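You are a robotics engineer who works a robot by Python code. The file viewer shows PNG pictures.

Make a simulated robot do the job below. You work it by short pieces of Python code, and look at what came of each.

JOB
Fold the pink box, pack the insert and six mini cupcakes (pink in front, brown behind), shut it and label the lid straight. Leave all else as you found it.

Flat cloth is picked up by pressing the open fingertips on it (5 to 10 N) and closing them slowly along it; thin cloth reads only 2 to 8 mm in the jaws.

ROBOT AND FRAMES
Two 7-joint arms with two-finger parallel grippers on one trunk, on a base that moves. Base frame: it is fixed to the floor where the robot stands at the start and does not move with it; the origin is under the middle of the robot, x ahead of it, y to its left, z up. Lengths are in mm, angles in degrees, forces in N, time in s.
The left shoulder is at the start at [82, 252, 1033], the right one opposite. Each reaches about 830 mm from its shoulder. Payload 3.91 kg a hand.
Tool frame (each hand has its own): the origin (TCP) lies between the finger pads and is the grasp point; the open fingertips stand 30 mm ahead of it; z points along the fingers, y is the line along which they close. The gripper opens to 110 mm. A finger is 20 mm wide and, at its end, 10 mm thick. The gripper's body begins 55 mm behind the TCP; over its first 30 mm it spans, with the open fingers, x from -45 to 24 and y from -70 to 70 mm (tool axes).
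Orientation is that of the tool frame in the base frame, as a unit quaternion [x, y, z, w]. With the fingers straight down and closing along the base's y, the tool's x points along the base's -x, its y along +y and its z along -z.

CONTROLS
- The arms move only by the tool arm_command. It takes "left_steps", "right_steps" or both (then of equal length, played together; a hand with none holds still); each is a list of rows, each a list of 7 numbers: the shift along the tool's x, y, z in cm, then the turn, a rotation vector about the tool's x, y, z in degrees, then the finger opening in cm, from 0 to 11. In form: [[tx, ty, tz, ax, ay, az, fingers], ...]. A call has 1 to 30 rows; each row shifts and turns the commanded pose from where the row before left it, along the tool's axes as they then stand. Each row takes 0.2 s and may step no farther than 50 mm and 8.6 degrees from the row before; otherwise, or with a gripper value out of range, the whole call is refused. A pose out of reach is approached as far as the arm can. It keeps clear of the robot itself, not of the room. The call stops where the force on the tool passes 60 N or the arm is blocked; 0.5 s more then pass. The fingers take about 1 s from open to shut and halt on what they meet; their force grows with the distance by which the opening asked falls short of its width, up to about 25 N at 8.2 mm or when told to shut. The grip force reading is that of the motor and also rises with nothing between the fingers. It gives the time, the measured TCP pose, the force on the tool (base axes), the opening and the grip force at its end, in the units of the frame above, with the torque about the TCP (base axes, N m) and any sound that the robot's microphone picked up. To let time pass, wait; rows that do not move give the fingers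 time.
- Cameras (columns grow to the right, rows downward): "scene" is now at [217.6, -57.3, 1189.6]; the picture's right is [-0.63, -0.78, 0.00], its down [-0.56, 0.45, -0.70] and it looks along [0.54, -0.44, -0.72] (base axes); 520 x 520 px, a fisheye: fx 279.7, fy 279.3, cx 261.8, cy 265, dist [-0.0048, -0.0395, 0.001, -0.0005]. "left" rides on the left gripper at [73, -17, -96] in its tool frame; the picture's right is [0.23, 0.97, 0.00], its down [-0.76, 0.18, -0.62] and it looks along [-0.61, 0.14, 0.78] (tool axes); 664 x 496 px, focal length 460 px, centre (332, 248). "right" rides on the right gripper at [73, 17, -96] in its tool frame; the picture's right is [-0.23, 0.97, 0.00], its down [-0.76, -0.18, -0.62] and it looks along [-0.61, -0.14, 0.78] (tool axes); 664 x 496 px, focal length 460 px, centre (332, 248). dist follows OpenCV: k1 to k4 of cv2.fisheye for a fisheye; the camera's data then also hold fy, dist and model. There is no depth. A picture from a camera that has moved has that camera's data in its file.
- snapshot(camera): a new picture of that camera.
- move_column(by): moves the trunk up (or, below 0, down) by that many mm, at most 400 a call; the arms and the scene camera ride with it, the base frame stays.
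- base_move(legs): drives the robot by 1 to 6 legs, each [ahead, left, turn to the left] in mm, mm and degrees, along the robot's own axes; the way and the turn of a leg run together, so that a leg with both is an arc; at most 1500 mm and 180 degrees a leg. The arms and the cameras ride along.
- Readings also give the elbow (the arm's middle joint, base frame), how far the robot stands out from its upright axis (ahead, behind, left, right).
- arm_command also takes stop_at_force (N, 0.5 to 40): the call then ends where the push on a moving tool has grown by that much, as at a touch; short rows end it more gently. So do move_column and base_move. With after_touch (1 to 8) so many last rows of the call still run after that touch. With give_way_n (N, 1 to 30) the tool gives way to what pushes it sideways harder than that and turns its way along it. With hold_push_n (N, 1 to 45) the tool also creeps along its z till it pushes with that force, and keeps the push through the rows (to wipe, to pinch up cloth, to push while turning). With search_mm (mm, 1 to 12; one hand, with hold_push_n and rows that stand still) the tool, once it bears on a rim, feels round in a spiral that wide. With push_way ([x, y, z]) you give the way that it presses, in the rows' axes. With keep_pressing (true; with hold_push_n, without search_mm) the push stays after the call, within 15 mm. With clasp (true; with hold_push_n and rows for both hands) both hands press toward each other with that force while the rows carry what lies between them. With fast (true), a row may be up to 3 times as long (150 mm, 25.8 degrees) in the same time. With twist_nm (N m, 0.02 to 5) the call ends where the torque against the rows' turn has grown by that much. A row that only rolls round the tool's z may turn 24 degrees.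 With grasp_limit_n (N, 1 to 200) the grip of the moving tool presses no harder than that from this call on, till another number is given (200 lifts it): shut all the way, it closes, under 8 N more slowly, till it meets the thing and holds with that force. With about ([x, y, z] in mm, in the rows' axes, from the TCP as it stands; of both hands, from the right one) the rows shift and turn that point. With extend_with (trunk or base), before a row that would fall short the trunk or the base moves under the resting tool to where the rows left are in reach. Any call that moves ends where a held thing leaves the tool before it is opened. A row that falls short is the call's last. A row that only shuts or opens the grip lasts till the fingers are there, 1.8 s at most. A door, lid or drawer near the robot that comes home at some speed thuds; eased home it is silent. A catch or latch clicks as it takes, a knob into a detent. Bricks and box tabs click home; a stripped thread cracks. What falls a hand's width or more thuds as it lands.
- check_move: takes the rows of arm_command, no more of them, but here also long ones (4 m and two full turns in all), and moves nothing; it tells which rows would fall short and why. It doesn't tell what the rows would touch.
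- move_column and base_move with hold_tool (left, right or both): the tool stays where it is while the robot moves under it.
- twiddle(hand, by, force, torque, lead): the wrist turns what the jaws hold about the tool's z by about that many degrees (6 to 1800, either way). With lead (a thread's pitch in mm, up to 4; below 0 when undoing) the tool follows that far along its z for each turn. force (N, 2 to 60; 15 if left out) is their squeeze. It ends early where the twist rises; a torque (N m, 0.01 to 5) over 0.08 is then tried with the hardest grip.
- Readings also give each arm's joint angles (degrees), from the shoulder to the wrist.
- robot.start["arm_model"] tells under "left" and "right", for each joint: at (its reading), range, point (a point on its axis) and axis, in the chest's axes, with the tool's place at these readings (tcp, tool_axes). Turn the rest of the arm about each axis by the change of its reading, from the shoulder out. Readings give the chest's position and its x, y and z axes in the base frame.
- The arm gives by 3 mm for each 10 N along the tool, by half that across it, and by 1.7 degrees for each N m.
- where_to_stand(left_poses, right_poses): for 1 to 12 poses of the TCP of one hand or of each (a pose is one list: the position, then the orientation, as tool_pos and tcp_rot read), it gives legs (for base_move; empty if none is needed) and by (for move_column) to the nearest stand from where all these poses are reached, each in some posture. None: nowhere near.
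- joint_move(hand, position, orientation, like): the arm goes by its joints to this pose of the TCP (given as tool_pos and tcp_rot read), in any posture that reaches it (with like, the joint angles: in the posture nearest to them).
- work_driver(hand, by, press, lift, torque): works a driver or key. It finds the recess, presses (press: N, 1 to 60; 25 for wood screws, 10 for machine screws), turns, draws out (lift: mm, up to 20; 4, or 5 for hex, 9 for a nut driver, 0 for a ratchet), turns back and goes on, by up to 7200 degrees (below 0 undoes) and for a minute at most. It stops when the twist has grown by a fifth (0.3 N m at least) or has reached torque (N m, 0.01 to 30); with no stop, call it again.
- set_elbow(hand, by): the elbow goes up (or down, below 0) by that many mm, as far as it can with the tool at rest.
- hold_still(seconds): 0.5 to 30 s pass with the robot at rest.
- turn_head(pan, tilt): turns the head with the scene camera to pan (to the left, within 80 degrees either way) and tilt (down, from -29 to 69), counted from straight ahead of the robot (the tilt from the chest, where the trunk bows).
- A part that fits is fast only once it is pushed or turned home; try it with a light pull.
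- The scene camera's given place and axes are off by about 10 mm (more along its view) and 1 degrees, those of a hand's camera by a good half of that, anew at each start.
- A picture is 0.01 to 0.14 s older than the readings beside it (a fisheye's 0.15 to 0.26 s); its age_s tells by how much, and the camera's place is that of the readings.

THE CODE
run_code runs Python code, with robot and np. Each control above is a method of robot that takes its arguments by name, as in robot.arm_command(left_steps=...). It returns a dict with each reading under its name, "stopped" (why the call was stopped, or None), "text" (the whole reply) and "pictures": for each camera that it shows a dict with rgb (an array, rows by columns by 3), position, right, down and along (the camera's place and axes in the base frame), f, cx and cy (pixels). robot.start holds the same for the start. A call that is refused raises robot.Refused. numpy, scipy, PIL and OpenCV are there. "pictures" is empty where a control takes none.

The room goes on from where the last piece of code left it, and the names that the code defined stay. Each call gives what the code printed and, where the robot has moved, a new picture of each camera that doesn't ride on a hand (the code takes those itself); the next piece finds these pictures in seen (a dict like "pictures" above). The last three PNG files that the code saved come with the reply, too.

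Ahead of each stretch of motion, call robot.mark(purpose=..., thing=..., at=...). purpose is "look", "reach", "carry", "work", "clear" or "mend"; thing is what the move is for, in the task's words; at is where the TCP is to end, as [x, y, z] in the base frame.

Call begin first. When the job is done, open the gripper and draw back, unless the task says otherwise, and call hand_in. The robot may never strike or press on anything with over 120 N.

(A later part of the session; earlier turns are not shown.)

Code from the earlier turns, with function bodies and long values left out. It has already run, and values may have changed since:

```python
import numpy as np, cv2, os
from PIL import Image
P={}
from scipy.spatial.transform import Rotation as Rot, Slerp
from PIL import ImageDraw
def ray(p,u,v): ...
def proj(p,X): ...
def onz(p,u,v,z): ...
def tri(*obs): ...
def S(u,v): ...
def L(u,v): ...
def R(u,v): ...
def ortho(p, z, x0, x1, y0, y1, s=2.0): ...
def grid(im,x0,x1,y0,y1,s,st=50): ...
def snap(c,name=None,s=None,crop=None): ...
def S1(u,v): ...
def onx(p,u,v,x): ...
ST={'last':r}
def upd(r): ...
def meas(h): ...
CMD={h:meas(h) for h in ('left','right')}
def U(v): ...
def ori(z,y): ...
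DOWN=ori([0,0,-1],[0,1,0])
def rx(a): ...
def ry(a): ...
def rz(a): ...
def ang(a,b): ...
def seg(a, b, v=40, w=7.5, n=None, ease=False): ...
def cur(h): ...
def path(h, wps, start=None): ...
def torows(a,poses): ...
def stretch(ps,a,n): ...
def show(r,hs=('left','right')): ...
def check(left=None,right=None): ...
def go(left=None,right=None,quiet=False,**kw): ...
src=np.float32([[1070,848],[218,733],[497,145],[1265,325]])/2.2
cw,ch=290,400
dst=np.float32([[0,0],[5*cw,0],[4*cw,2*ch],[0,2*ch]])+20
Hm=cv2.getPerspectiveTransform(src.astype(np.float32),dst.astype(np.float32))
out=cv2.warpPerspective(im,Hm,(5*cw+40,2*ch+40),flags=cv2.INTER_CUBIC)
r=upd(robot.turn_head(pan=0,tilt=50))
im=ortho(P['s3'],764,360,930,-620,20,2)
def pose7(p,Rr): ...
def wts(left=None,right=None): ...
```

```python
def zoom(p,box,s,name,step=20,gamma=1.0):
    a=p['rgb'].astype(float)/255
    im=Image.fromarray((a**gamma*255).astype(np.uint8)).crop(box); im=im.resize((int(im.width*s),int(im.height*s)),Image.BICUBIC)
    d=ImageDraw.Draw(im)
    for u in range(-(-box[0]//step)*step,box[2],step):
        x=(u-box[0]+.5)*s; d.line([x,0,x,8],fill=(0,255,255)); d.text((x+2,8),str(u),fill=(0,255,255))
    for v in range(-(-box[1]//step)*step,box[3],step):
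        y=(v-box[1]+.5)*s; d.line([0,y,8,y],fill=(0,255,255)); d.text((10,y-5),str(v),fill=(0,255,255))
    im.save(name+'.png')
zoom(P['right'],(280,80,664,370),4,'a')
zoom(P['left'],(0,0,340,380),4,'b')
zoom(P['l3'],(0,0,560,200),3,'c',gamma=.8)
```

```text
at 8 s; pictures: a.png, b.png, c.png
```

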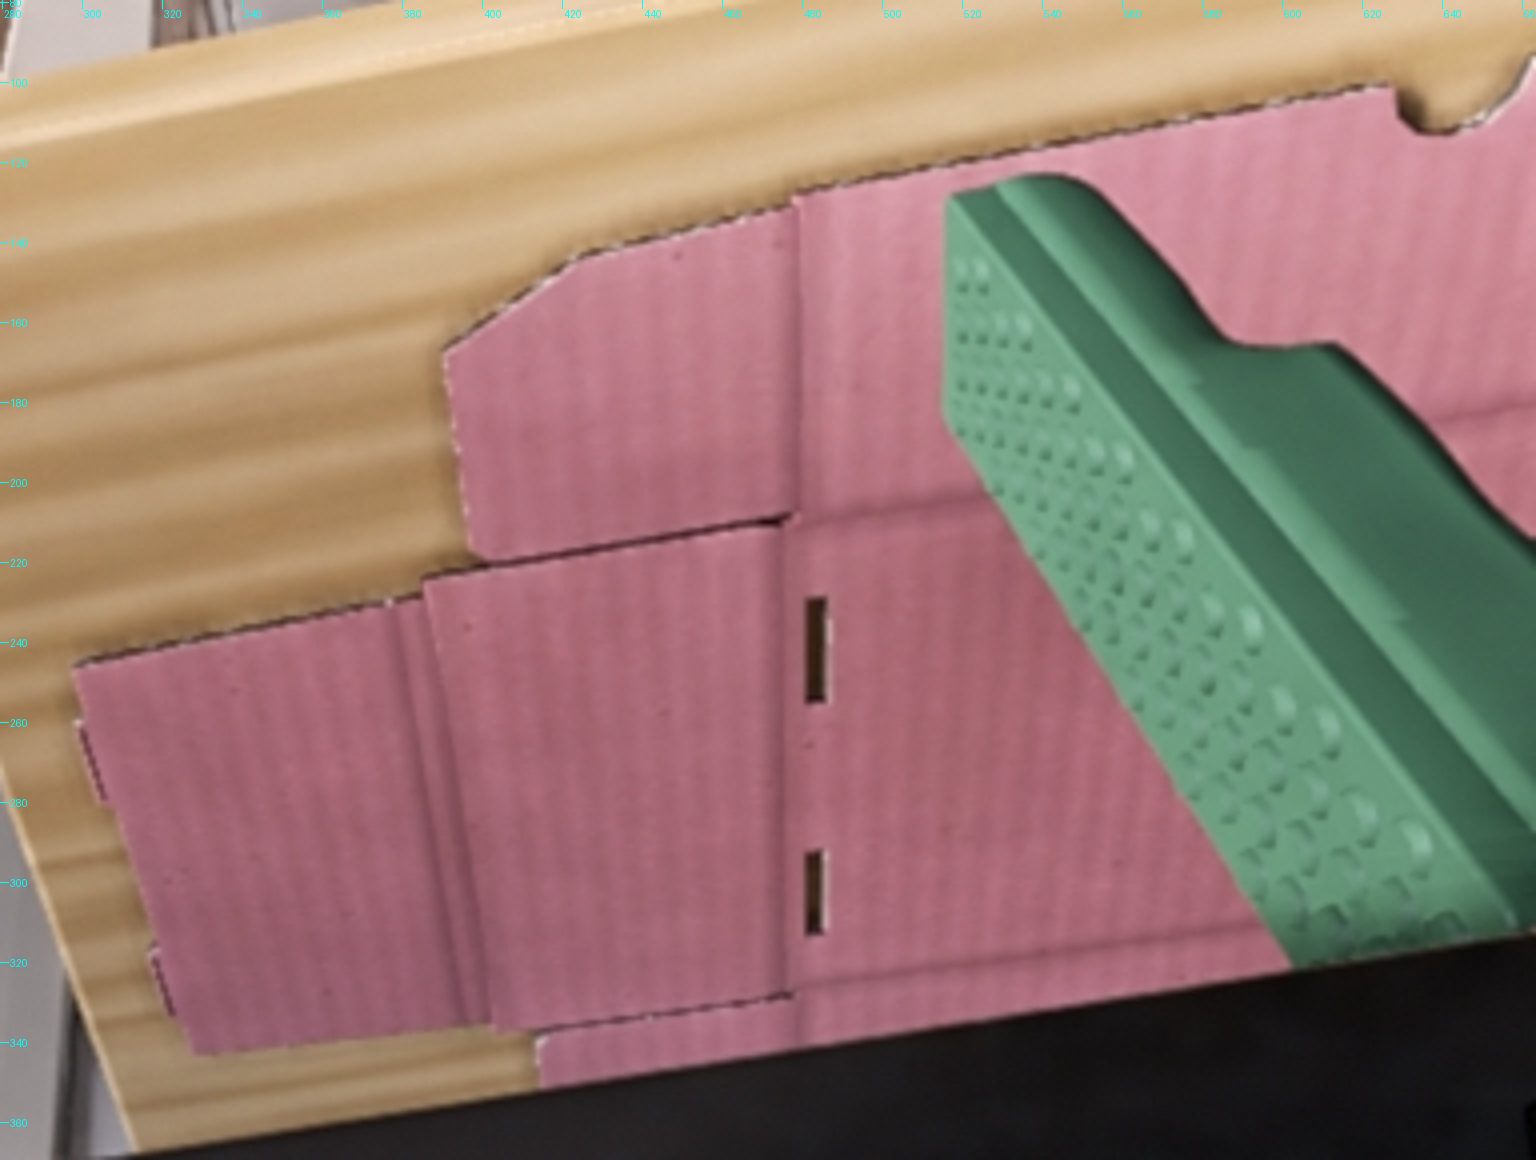

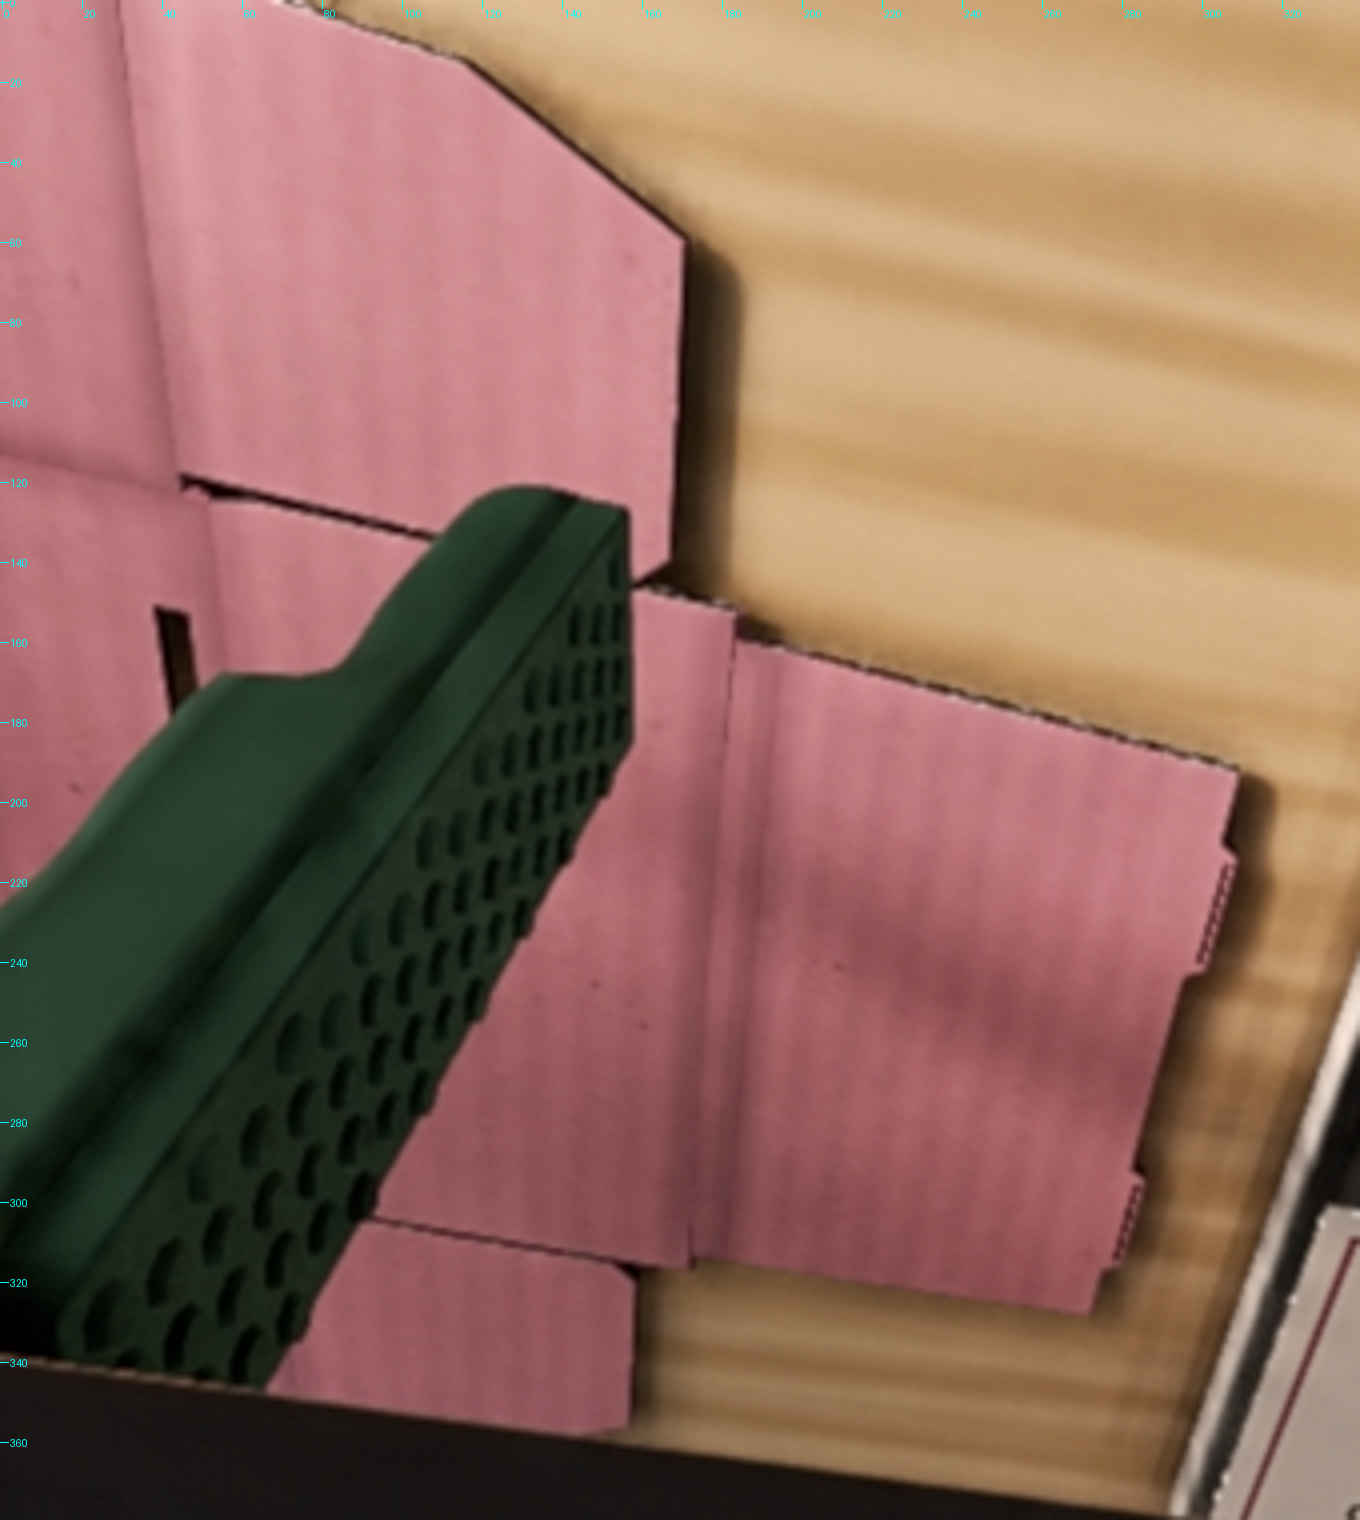

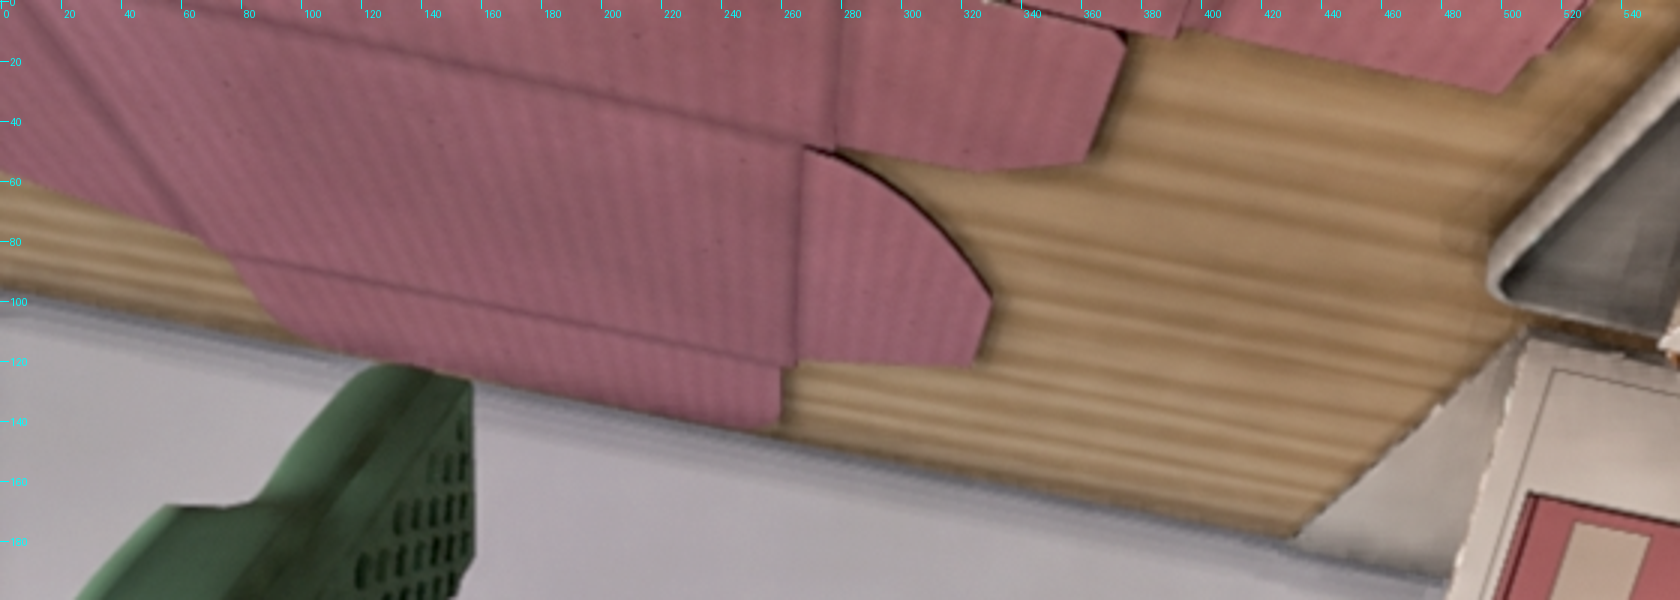

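```python
from scipy.optimize import least_squares
def Z(box,s): return lambda x,y:(box[0]+x/s-.5,box[1]+y/s-.5)
za=Z((280,80),4);zb=Z((0,0),4);zc=Z((0,0),3)
def os3(u,v): return tuple(proj(P['s3'],[930-v/2,20-u/2,764]))
DIM0=dict(D=69,We=105,Ws=108,Hf=66,Hb=68,Ho=68,T=7,Hi=66,Do=69,Di0=66,Di1=62,sa=36,sl=13,sy=102,sw=2,E=63,Ec=38,Ee=43,Eh=63,Lw=97,Ld=134,Fl=60,Fa=115,Fb=70)
ANG=['front','back','lid','tuck']+[k+s for k in ('fe','be','out','str','inn','fl') for s in 'LR']
def bpt(d,A,panel,a,b,s=1):
    # a,b: panel-local coordinates; returns box frame point
    n='L' if s>0 else 'R'; c=lambda t:np.cos(np.radians(t)); sn=lambda t:np.sin(np.radians(t))
    if panel=='base': return np.array([a,s*b,0.])
    if panel in('front','fe'):
        t=A['front'];e=np.array([-c(t),0,sn(t)]);nn=np.array([sn(t),0,c(t)]);o=np.array([-d['D'],0,0])
        if panel=='front': return o+a*e+np.array([0,s*b,0])
        t2=A['fe'+n]; return o+a*e+np.array([0,s*(d['We']+b*c(t2)),0])+nn*b*sn(t2)
    if panel in('back','be','lid','fl','tuck'):
        t=A['back'];e=np.array([c(t),0,sn(t)]);nn=np.array([-sn(t),0,c(t)]);o=np.array([d['D'],0,0])
        if panel=='back': return o+a*e+np.array([0,s*b,0])
        if panel=='be':
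            t2=A['be'+n]; return o+a*e+np.array([0,s*(d['We']+b*c(t2)),0])+nn*b*sn(t2)
        o=o+d['Hb']*e;t+=A['lid'];e=np.array([c(t),0,sn(t)]);nn=np.array([-sn(t),0,c(t)])
        if panel=='lid': return o+a*e+np.array([0,s*b,0])
        if panel=='fl':
            t2=A['fl'+n]; return o+a*e+np.array([0,s*(d['Lw']+b*c(t2)),0])+nn*b*sn(t2)
        o=o+d['Ld']*e;t+=A['tuck'];e=np.array([c(t),0,sn(t)]); return o+a*e+np.array([0,s*b,0])
    t=A['out'+n];o=np.array([a,s*d['Ws'],0]);e=np.array([0,s*c(t),sn(t)])
    if panel=='out': return o+b*e
    o=o+d['Ho']*e;t+=A['str'+n];e=np.array([0,s*c(t),sn(t)])
    if panel=='str': return o+b*e
    o=o+d['T']*e;t+=A['inn'+n];e=np.array([0,s*c(t),sn(t)]); return o+b*e
OBS=[]
def ob(k,uv,panel,a,b,s,sig=1.0): OBS.append((k,np.array(uv),panel,a,b,s,sig))
# right camera
for uv,pn,a,b in [((797,517),'base','-D','We'),((800,985),'base','D','We'),((797,197),'front','Hf','We'),((446,355),'fe','Ee','E'),((582,259),'fe','Eh','Ec'),
   ((425,582),'out','-Do','Ho'),((497,1030),'out','Do','Ho'),((75,668),'inn','-Di1','Hi'),((194,1055),'inn','Di1','Hi'),((390,604),'inn','-Di0','0'),
   ((817,597),'base','-sa-sl','sy'),((817,704),'base','-sa+sl','sy'),((815,851),'base','sa-sl','sy'),((815,936),'base','sa+sl','sy'),((1393,89),'front','Hf','10')]:
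    ob('right',za(*uv),pn,a,b,-1,.6)
for uv,pn,a,b in [((180,486),'base','-D','We'),((686,240),'fe','Ee','E'),((465,63),'fe','Eh','Ec'),((738,613),'out','-Do','Ho'),((692,1270),'out','Do','Ho'),
   ((1239,772),'inn','-Di1','Hi'),((1090,1313),'inn','Di1','Hi'),((172,609),'base','-sa-sl','sy'),((630,1427),'be','Ee','E')]:
    ob('left',zb(*uv),pn,a,b,1,.6)
for uv,pn,a,b,s in [((1177,38),'out','Do','Ho',1),((1499,93),'inn','Di1','Hi',1),((1087,160),'be','Ee','E',1),((836,150),'back','Hb','We',1),((803,145),'lid','0','Lw',1),((797,366),'lid','Ld','Lw',1),((973,365),'fl','Fa','Fl',1),((992,298),'fl','Fb','Fl',1),((215,251),'lid','Ld','Lw',-1)]:
    ob('l3',zc(*uv),pn,a,b,s,.7)
for uv,pn,a,b,s in [((430,870),'base','-D','We',1),((853,890),'base','-D','We',-1),((443,600),'base','D','We',1),((866,623),'base','D','We',-1),((428,1006),'front','Hf','We',1),((849,1023),'front','Hf','We',-1),
   ((447,466),'back','Hb','We',1),((868,486),'back','Hb','We',-1),((138,843),'inn','-Di1','Hi',1),((149,598),'inn','Di1','Hi',1),((1139,893),'inn','-Di1','Hi',-1),((1146,651),'inn','Di1','Hi',-1),
   ((289,862),'out','-Do','Ho',1),((996,899),'out','-Do','Ho',-1),((1003,628),'out','Do','Ho',-1),((476,207),'lid','Ld','Lw',1),((864,226),'lid','Ld','Lw',-1),((351,250),'fl','Fa','Fl',1),((974,283),'fl','Fa','Fl',-1),
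   ((440,805),'base','-sa','sy',1),((446,662),'base','sa','sy',1),((849,826),'base','-sa','sy',-1),((854,686),'base','sa','sy',-1),((303,962),'fe','Ee','E',1),((973,994),'fe','Ee','E',-1),((992,530),'be','Ee','E',-1)]:
    ob('s3',os3(*uv),pn,a,b,s,.6)
for uv,pn,a,b,s in [((868,581),'inn','-Di1','Hi',-1),((783,525),'inn','Di1','Hi',-1),((748,626),'base','-sa','sy',-1),((698,584),'base','sa','sy',-1),((398,848),'inn','-Di1','Hi',1),((568,764),'base','-D','We',1),((509,678),'base','sa','sy',1),((552,731),'base','-sa','sy',1),((780,644),'base','-D','We',-1),((536,849),'fe','Ee','E',1)]:
    ob('scene',S(*uv)[1:],pn,a,b,s,.8)
for uv,pn,a,b,s in [((878,991),'inn','-Di1','Hi',1),((897,869),'inn','Di1','Hi',1),((1058,991),'base','-sa','sy',1),((1057,921),'base','sa','sy',1),((1235,1001),'base','-sa','sy',-1),((1229,942),'base','sa','sy',-1),((974,1073),'fe','Ee','E',1),((999,756),'fl','Fa','Fl',1),((1049,1101),'front','Hf','We',1)]:
    ob('s2',S1(*uv)[1:],pn,a,b,s,.8)
def camof(k): return 'scene' if P[k].get('model')=='fisheye' else ('left' if k[0]=='l' else 'right')
def corr(p,c):
    M=np.column_stack([p['right'],p['down'],p['along']]); u_,s_,v_=np.linalg.svd(M); M=u_@v_
    M2=M@Rot.from_rotvec(np.radians(c[3:])).as_matrix(); q=dict(p)
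    q['position']=p['position']+M@c[:3]; q['right'],q['down'],q['along']=M2.T; return q
TOOL0={h:(np.array(robot.start[h+'_tool_pos']),Rot.from_quat(robot.start[h+'_tcp_rot'])) for h in('left','right')}
TIPS=[('right',za(947,197),(10,55,30)),('right',za(944,415),(-10,55,30)),('right',R(249,309)[1:],(10,-55,30)),('right',R(289,374)[1:],(-10,-55,30)),
      ('left',zb(626,509),(10,-55,30)),('left',zb(634,738),(-10,-55,30)),('left',L(792,305)[1:],(10,55,30)),('left',L(750,372)[1:],(-10,55,30))]
for h,uv,t in TIPS: print(h,np.array(uv),proj(P[h],TOOL0[h][0]+TOOL0[h][1].apply(t)))
dk=list(DIM0)
def unpack(x):
    d=dict(zip(dk,x[:len(dk)]));i=len(dk);A=dict(zip(ANG,x[i:i+len(ANG)]));i+=len(ANG)
    B=x[i:i+4];i+=4;C={c:x[i+6*j:i+6*j+6] for j,c in enumerate(['scene','left','right'])};return d,A,B,C,x[i+18:]
def res(x):
    d,A,B,C,ex=unpack(x);out=[];Q={}
    for k,uv,pn,a,b,s,sig in OBS:
        if k not in Q: Q[k]=corr(P[k],C[camof(k)])
        X=rz(B[3]).apply(bpt(d,A,pn,eval(a,{},d),eval(b,{},d),s))+B[:3]
        out+=list((proj(Q[k],X)-uv)/sig)
    for h,uv,t in TIPS:
        tt=np.array([np.sign(t[0])*(10+ex[0]),np.sign(t[1])*(55+ex[1]),30+ex[2]])
        out+=list((proj(corr(P[h],C[h]),TOOL0[h][0]+TOOL0[h][1].apply(tt))-uv)/1.5)
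    out+=list(ex/np.array([1,.7,.7]))
    out+=[(d[k]-DIM0[k])/10 for k in dk]+[(A[k]-3)/8 for k in ANG]
    for c,sg in(('scene',1),('left',.55),('right',.55)): out+=list(C[c]/(np.array([6,6,10,.7,.7,.7])*sg))
    return np.array(out)
x0=np.r_[[DIM0[k] for k in dk],[2]*len(ANG),[565,-305,764,-2.5],np.zeros(21)]
sol=least_squares(res,x0,loss='soft_l1');d,A,B,C,ex=unpack(sol.x)
cov=np.linalg.inv(sol.jac.T@sol.jac);sd=unpack(np.sqrt(np.diag(cov)))
print({k:round(float(v),1) for k,v in d.items()});print({k:(round(float(v),1),round(float(sd[1][k]),1)) for k,v in A.items()});print(B,sd[2],C,ex)
rr=res(sol.x)[:2*len(OBS)].reshape(-1,2)
for o,e in zip(OBS,rr):
    if np.abs(e).max()>1.8: print(o[0],o[2:6],e)
print(np.sqrt((rr**2).mean()))
```

```text
right [516.2 128.8] [506.  120.6]
right [515.5 183.2] [505.8 180.1]
right [165.8 205.8] [153.  194.7]
right [192.5 249.2] [179.7 242.7]
left [156.  126.8] [154.2 118.4]
left [158. 184.] [154.9 178.1]
left [527.8 203.2] [507.8 191.8]
left [499.8 247.8] [481.5 240.2]
{'D': 67.8, 'We': 105.0, 'Ws': 108.1, 'Hf': 65.0, 'Hb': 66.0, 'Ho': 68.1, 'T': 7.4, 'Hi': 64.4, 'Do': 67.7, 'Di0': 63.5, 'Di1': 60.7, 'sa': 35.0, 'sl': 13.8, 'sy': 101.7, 'sw': 2.0, 'E': 61.8, 'Ec': 36.4, 'Ee': 47.8, 'Eh': 61.3, 'Lw': 96.6, 'Ld': 131.3, 'Fl': 58.3, 'Fa': 104.2, 'Fb': 58.5}
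{'front': (-2.0, 0.9), 'back': (0.8, 1.9), 'lid': (-1.3, 2.8), 'tuck': (3.0, 8.0), 'feL': (-0.4, 1.5), 'feR': (0.4, 1.5), 'beL': (-0.6, 1.6), 'beR': (0.5, 2.4), 'outL': (-0.5, 0.6), 'outR': (-0.5, 0.6), 'strL': (-0.0, 5.9), 'strR': (0.3, 5.8), 'innL': (0.3, 6.5), 'innR': (0.5, 6.4), 'flL': (-1.7, 2.7), 'flR': (1.7, 3.6)}
[ 549.  -308.7  784.9   -2. ] [0.9 0.6 1.  0.1] {'scene': array([ -2.5,  -4. , -17.6,   0.3,   0.8,  -0.8]), 'left': array([-2.5, -2.8,  2.9, -0.1, -0.4, -0.1]), 'right': array([-4.5, -1. , -6. ,  0. ,  0.2,  0.5])} [-0.5  1.5 -0.7]
right ('base', 'D', 'We', -1) [0.  2.8]
l3 ('lid', 'Ld', 'Lw', -1) [ 0.2 -1.9]
scene ('inn', 'Di1', 'Hi', -1) [1.9 0.2]
scene ('base', '-D', 'We', 1) [ 2.2 -1.3]
scene ('base', '-D', 'We', -1) [-1.9  1. ]
0.6758322368082228
at 8 s; pictures: none, as the robot has not moved
```

```python
CAL={k:v.copy() for k,v in C.items()}
BOX=np.array([549,-308.7,785.,-2.0])
def BX(*p): return rz(BOX[3]).apply(np.array(p,float).ravel())+BOX[:3]
def BR(Rr): return rz(BOX[3])*Rr
def toB(X): return rz(-BOX[3]).apply(np.asarray(X,float)-BOX[:3])
def tcp(tip,Rr,off=(0,0,30)): return np.asarray(tip,float)-Rr.apply(off)
pl=path('left',[(BX(35,40,85),BR(DOWN),100)])
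pr=path('right',[(BX(-156,-75,75),BR(ry(2)*DOWN),0,45)])
check(left=pl,right=pr)
robot.mark(purpose="reach",thing="pink box: base and front wall",at=list(map(float,BX(-156,-75,75))))
r=go(left=pl,right=pr)
print(r['left_elbow'],r['left_joint angles'],r['right_elbow'],r['right_joint angles'])
P['l4']=snap('left',s=2); P['r4']=snap('right',s=2)
```

```text
right hand would fall short: row 11 (row 11: joint 2 at its end (1 is at the shoulder); short by 42.0 mm and 1.0 degrees; another posture of the arm reaches the last pose; with extend_with the robot looks for a place from which the rows are in reach)
t 10.8 stopped: None
  left [ 583.  -271.6  872.7] z [-0.0, 0.0, -1.0] y [0.04, 1.0, -0.0] F [-0.8, -0.8, -0.4] w 100.7 gf 0.0
  right [ 379.8 -417.7  872.7] z [-0.03, 0.0, -1.0] y [0.03, 1.0, 0.0] F [0.9, -0.2, 0.5] w 0.0 gf 18.8
  > right hand out of reach, approached as far as the arm can: row 11 (row 11: joint 2 at its end (1 is at the shoulder); short by 42.0 mm and 0.0 degrees)
  > left joints allow a turn about the tool's z of: [50.0, -290.0]
  > right joints allow a turn about the tool's z of: [80.0, -260.0]
[417.4, -11.4, 1041.3] [124.7, 14.5, -86.3, 74.8, -90.0, 94.0, -119.3] [350.4, -723.1, 1059.7] [-51.4, 146.8, 90.4, 124.6, 96.5, -90.1, 90.6]
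at 11 s; pictures: scene, left.png, right.png
```

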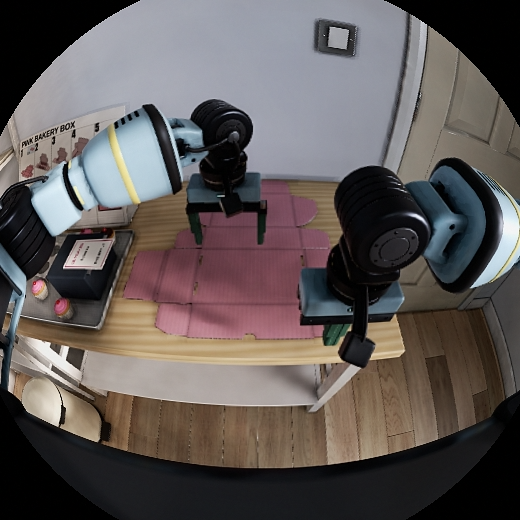

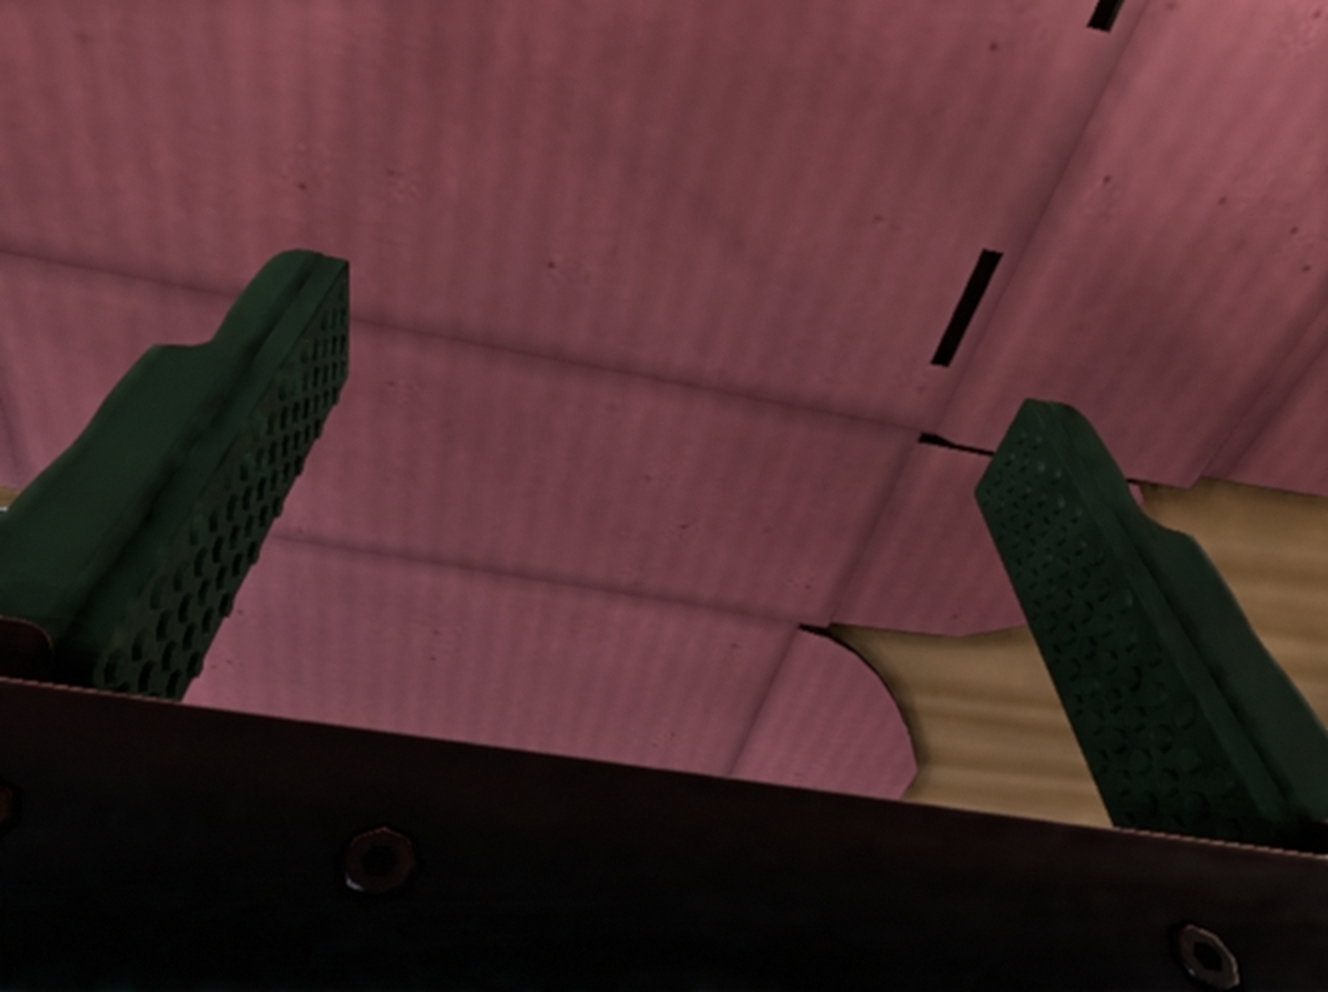

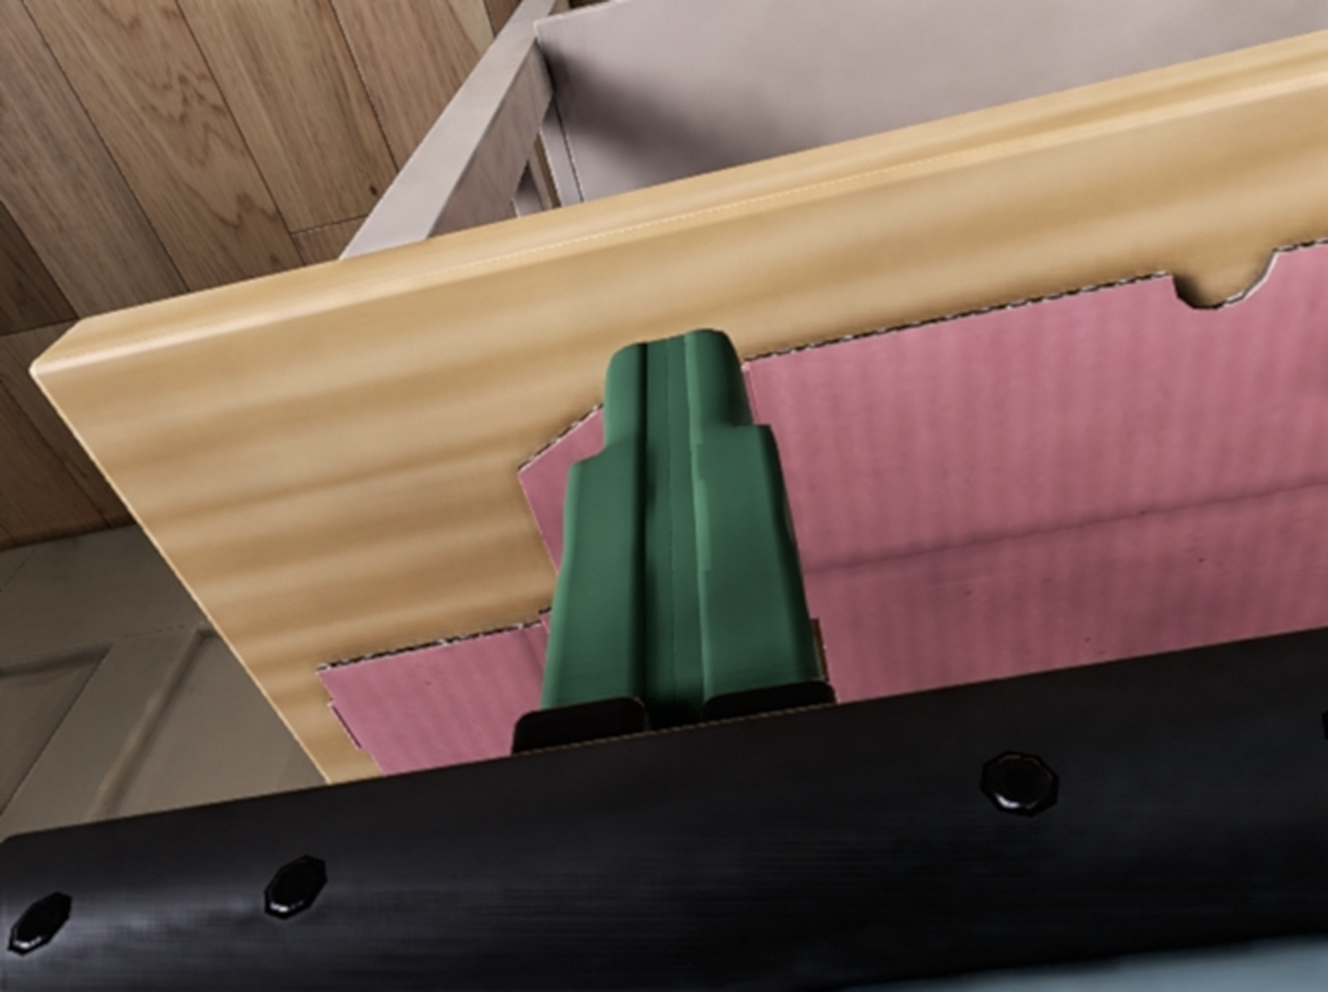

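```python
AM=robot.start['arm_model']
def fk(h,q,r=None,pts=False):
    r=r or ST['last']; m=AM[h]; Rm=np.eye(3); t=np.zeros(3); Pp=[]
    for i in range(7):
        p=np.array(m['point'][i]); Pp.append(Rm@p+t)
        Ri=Rot.from_rotvec(np.radians(q[i]-m['at'][i])*U(m['axis'][i])).as_matrix()
        t=Rm@(p-Ri@p)+t; Rm=Rm@Ri
    Cc=np.array(r['chest axes']).T; c=np.array(r['chest position'])
    pos=Cc@(Rm@np.array(m['tcp'])+t)+c; Ro=Rot.from_matrix(Cc@Rm@np.array(m['tool_axes']).T)
    if pts: return pos,Ro,[Cc@x+c for x in Pp]
    return pos,Ro
def ik(h,p,Rr,q0,r=None,w=0.02):
    lo,hi=np.array(AM[h]['range']).T
    def f(q):
        a,b=fk(h,q,r); return np.r_[a-p,np.degrees((b*Rr.inv()).as_rotvec())*3,(q-q0)*w]
    s=least_squares(f,np.clip(q0,lo+3.1,hi-3.1),bounds=(lo+3,hi-3)); return s.x,round(float(np.linalg.norm(s.fun[:6])),1)
for h in('left','right'):
    a,b=fk(h,r[h+'_joint angles']); print(a,r[h+'_tool_pos'],ang(b,meas(h)[1]))
tgt=(BX(-156,-75,75),BR(ry(2)*DOWN))
for q0 in ([125,35,-88,125,96,-90,90],[125,35,-88,125,-84,90,-90]):
    q,e=ik('right',*tgt,np.array(q0,float)); print(q,e,fk('right',q,pts=True)[2][3])
    qa=np.array(r['right_joint angles'])
    print([fk('right',qa+(q-qa)*t)[0].round().tolist() for t in np.linspace(0,1,7)])
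```

```text
[ 583.7 -270.3  871.6] [583.0, -271.6, 872.7] 0.11398999983259091
[ 381.4 -417.3  872.2] [379.8, -417.7, 872.7] 0.12067073820648448
[125.7  25.8 -89.  119.1  94.3 -90.7  92.8] 0.0 [ 371.4 -686.  1044.6]
[[381.0, -417.0, 872.0], [425.0, -612.0, 909.0], [386.0, -742.0, 913.0], [366.0, -737.0, 855.0], [399.0, -615.0, 823.0], [411.0, -461.0, 846.0], [390.0, -378.0, 860.0]]
[125.7  25.8 -89.  119.1 -85.7  90.6 -87.2] 0.0 [ 371.4 -686.  1044.6]
[[381.0, -417.0, 872.0], [540.0, -555.0, 950.0], [564.0, -680.0, 1051.0], [527.0, -670.0, 1060.0], [471.0, -516.0, 1021.0], [381.0, -369.0, 940.0], [390.0, -378.0, 860.0]]
at 11 s; pictures: none, as the robot has not moved
```

```python
def jm(h,p,Rr,like):
    try:
        r=upd(robot.joint_move(hand=h,position=[float(x) for x in p],orientation=[float(x) for x in Rr.as_quat()],like=[float(x) for x in like]))
    except robot.Refused as e:
        print('refused',e); return None
    CMD[h]=meas(h); show(r); print(r[h+'_joint angles'],r[h+'_elbow']); return r
CMD['right']=meas('right')
t=BX(-156,-75,95)
robot.mark(purpose="reach",thing="pink box: front wall",at=list(map(float,t)))
r=jm('right',t,BR(ry(2)*DOWN),[125.7,25.8,-89,119,-85.7,90.6,-87.2])
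```

```text
t 18.3 stopped: None
  left [ 583.  -271.7  872.2] z [-0.0, -0.0, -1.0] y [0.04, 1.0, -0.0] F [0.7, 0.1, 0.2] w 100.7 gf 0.0
  right [ 391.  -378.2  880. ] z [-0.04, 0.0, -1.0] y [0.04, 1.0, -0.0] F [0.7, 0.1, -0.4] w 0.0 gf 18.3
[125.3, 25.4, -85.0, 118.5, -84.1, 94.2, -87.1] [371.1, -684.9, 1045.7]
at 18 s; pictures: scene
```

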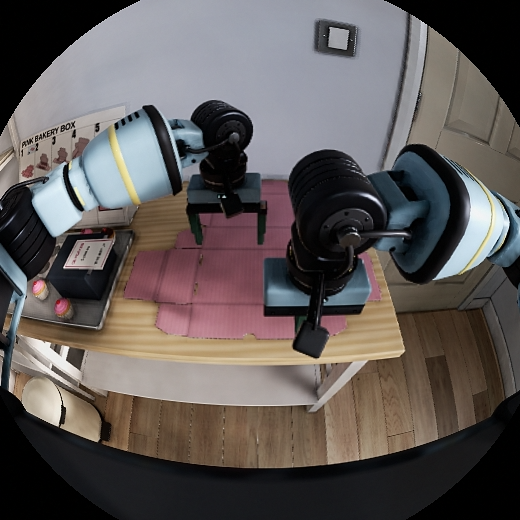

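```python
P['r5']=snap('right',s=2)
z2=Z((0,0),2)
for uv,pn,a,b,s in [((920,433),'base','D','We',1),((992,252),'base','sa-sl','sy',1),((940,366),'base','sa+sl','sy',1),((1099,29),'base','-sa+sl','sy',1),((832,624),'back','Hb','We',1),((800,625),'lid','0','Lw',1),((1194,487),'out','Do','Ho',1),((917,768),'fl','Fb','Fl',1),((962,636),'be','Eh','Ec',1)]:
    ob('l4',z2(*uv),pn,a,b,s,.7)
for uv,pn,a,b,s in [((746,363),'front','Hf','We',-1),((518,472),'fe','Ee','E',-1),((317,670),'inn','-Di1','Hi',-1),((539,614),'out','-Do','Ho',-1),((1171,276),'front','Hf','nw',-1),((1277,254),'front','Hf','nw',1)]:
    ob('r4',z2(*uv),pn,a,b,s,.7)
OBS[:]=[(o[0],o[1],o[2],o[3],'nw' if o[4]=='10' else o[4],o[5],o[6]) for o in OBS]
DIM0['nw']=10; dk=list(DIM0)
def fit(extra=None):
    global d,A,B,C,ex,sol
    x0=np.r_[[DIM0[k] for k in dk],[1]*len(ANG),[550,-308,783,-2.],np.zeros(21)]
    f=res if extra is None else (lambda x:np.r_[res(x),extra(*unpack(x))])
    sol=least_squares(f,x0,loss='soft_l1');d,A,B,C,ex=unpack(sol.x)
    cov=np.linalg.inv(sol.jac.T@sol.jac);sd=unpack(np.sqrt(np.diag(cov)))
    print({k:round(float(v),1) for k,v in d.items()});print({k:(round(float(v),1),round(float(sd[1][k]),1)) for k,v in A.items()});print(B,sd[2],C,ex)
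    rr=res(sol.x)[:2*len(OBS)].reshape(-1,2)
    for o,e in zip(OBS,rr):
        if np.abs(e).max()>2: print(o[0],o[2:6],e)
    print(np.sqrt((rr**2).mean()))
fit()
```

```text
{'D': 67.5, 'We': 105.3, 'Ws': 108.3, 'Hf': 65.4, 'Hb': 65.1, 'Ho': 68.3, 'T': 7.1, 'Hi': 64.7, 'Do': 67.4, 'Di0': 63.5, 'Di1': 60.6, 'sa': 35.0, 'sl': 13.8, 'sy': 101.9, 'sw': 2.0, 'E': 61.8, 'Ec': 36.5, 'Ee': 48.0, 'Eh': 61.4, 'Lw': 96.8, 'Ld': 133.3, 'Fl': 58.3, 'Fa': 104.8, 'Fb': 57.8, 'nw': 11.0}
{'front': (-1.3, 0.7), 'back': (1.1, 0.8), 'lid': (-2.1, 1.1), 'tuck': (3.0, 8.0), 'feL': (-0.8, 1.3), 'feR': (0.2, 1.0), 'beL': (-1.0, 0.9), 'beR': (0.2, 1.9), 'outL': (-0.4, 0.4), 'outR': (-0.3, 0.5), 'strL': (-0.0, 5.9), 'strR': (0.2, 5.8), 'innL': (0.3, 6.5), 'innR': (0.4, 6.4), 'flL': (-1.1, 1.2), 'flR': (2.4, 2.5)}
[ 548.8 -308.8  784.8   -1.9] [0.6 0.4 0.7 0.1] {'scene': array([ -1.9,  -4.3, -18.1,   0.3,   0.7,  -0.8]), 'left': array([-2.9, -2.6,  2.6, -0. , -0.3, -0.1]), 'right': array([-3.8, -1.3, -4.6, -0.1,  0.1,  0.4])} [-0.5  1.3 -0.8]
right ('base', 'D', 'We', -1) [0.  2.8]
scene ('inn', 'Di1', 'Hi', -1) [ 2. -0.]
scene ('base', '-D', 'We', 1) [ 2.2 -1.4]
l4 ('base', 'D', 'We', 1) [0.5 2.1]
l4 ('base', '-sa+sl', 'sy', 1) [ 0.2 -2.5]
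l4 ('back', 'Hb', 'We', 1) [-1.3  3. ]
l4 ('be', 'Eh', 'Ec', 1) [-2.5  1. ]
0.8205912289763179
at 18 s; pictures: right.png
```

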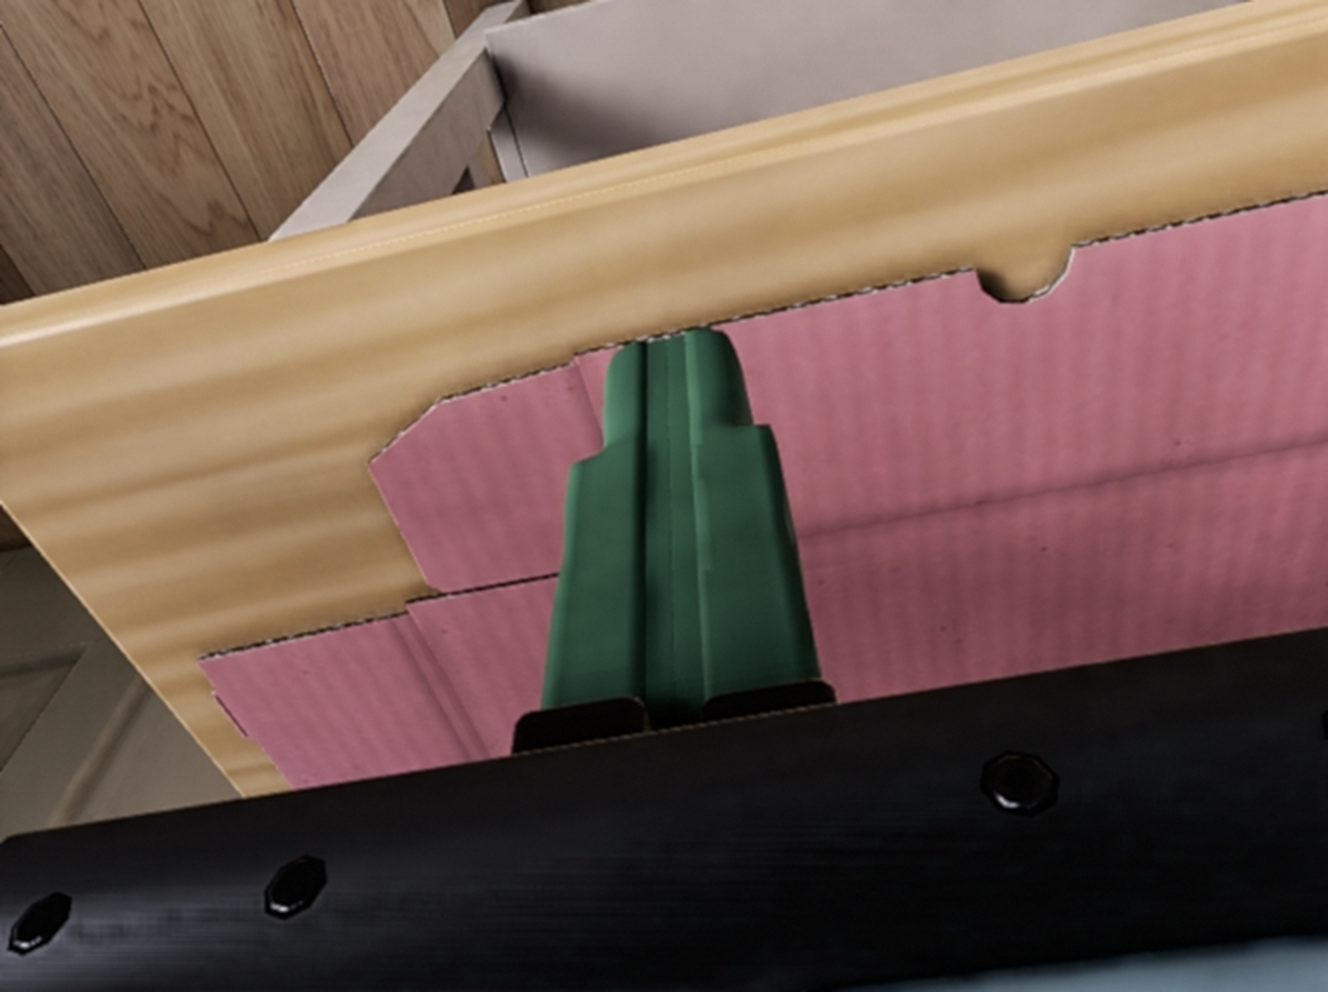

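```python
CAL={k:v.copy() for k,v in C.items()}; BOX=B.copy(); DIM=dict(d)
def ok(left=None,right=None):
    kw={}; n=max(len(left or []),len(right or []))
    for h,ps in (('left',left),('right',right)):
        if ps:
            ps=stretch(ps,cur(h),n)
            if n>30: ps=[ps[int(round(i))] for i in np.linspace(0,n-1,30)]
            kw[h+'_steps']=torows(cur(h),ps)
    t=robot.check_move(**kw)['text']
    if 'every row is in reach' not in t: print(t); return False
    return True
def sync(*hs):
    for h in hs or ('left','right'): CMD[h]=meas(h)
def mk(p,t,at): robot.mark(purpose=p,thing=t,at=[float(x) for x in at])
def still(h,n=2): return [cur(h)]*n
def tipB(h,off=(0,0,30)):
    p,Rr=meas(h); return toB(p+Rr.apply(off))
sync()
pl=path('left',[(BX(35,40,38),BR(DOWN),100,20)])
pr=path('right',[(BX(-148,-72,40),BR(ry(2)*DOWN),0,20)])
if ok(pl,pr):
    mk("reach","pink box: base and front wall",BX(-148,-72,40))
    r=go(pl,pr)
    print(tipB('left'),tipB('right'))
    mk("work","pink box: hold the base down",BX(35,40,27))
    r=go(left=still('left',3),hold_push_n=22,keep_pressing=True)
    print(tipB('left'),tipB('right'),r['left_ft_torque'])
P['r6']=snap('right',s=2); P['l6']=snap('left',s=1.5)
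```

```text
t 19.4 stopped: None
  left [ 586.  -268.   821.9] z [-0.0, -0.0, -1.0] y [0.04, 1.0, -0.0] F [-0.4, 0.0, -0.4] w 100.7 gf 0.0
  right [ 396.7 -376.7  824.7] z [-0.04, 0.0, -1.0] y [0.04, 1.0, -0.0] F [-0.4, -0.2, 0.4] w 0.0 gf 19.2
  > left joints allow a turn about the tool's z of: [50.0, -290.0]
  > right joints allow a turn about the tool's z of: [260.0, -80.0]
[35.8 41.9  7.1] [-151.   -72.9    9.9]
t 20.4 stopped: None
  left [ 585.9 -267.9  813.7] z [0.0, -0.0, -1.0] y [0.04, 1.0, 0.0] F [-0.8, 2.6, 16.2] w 100.6 gf 0.0
  right [ 395.6 -374.8  824.3] z [-0.03, -0.0, -1.0] y [0.04, 1.0, -0.0] F [-0.1, 0.2, 0.3] w 0.0 gf 18.8
  > left joints allow a turn about the tool's z of: [50.0, -290.0]
[35.8 42.1 -1.1] [-151.9  -71.1    9.5] [0.09, 0.06, -0.07]
at 20 s; pictures: scene, right.png, left.png
```

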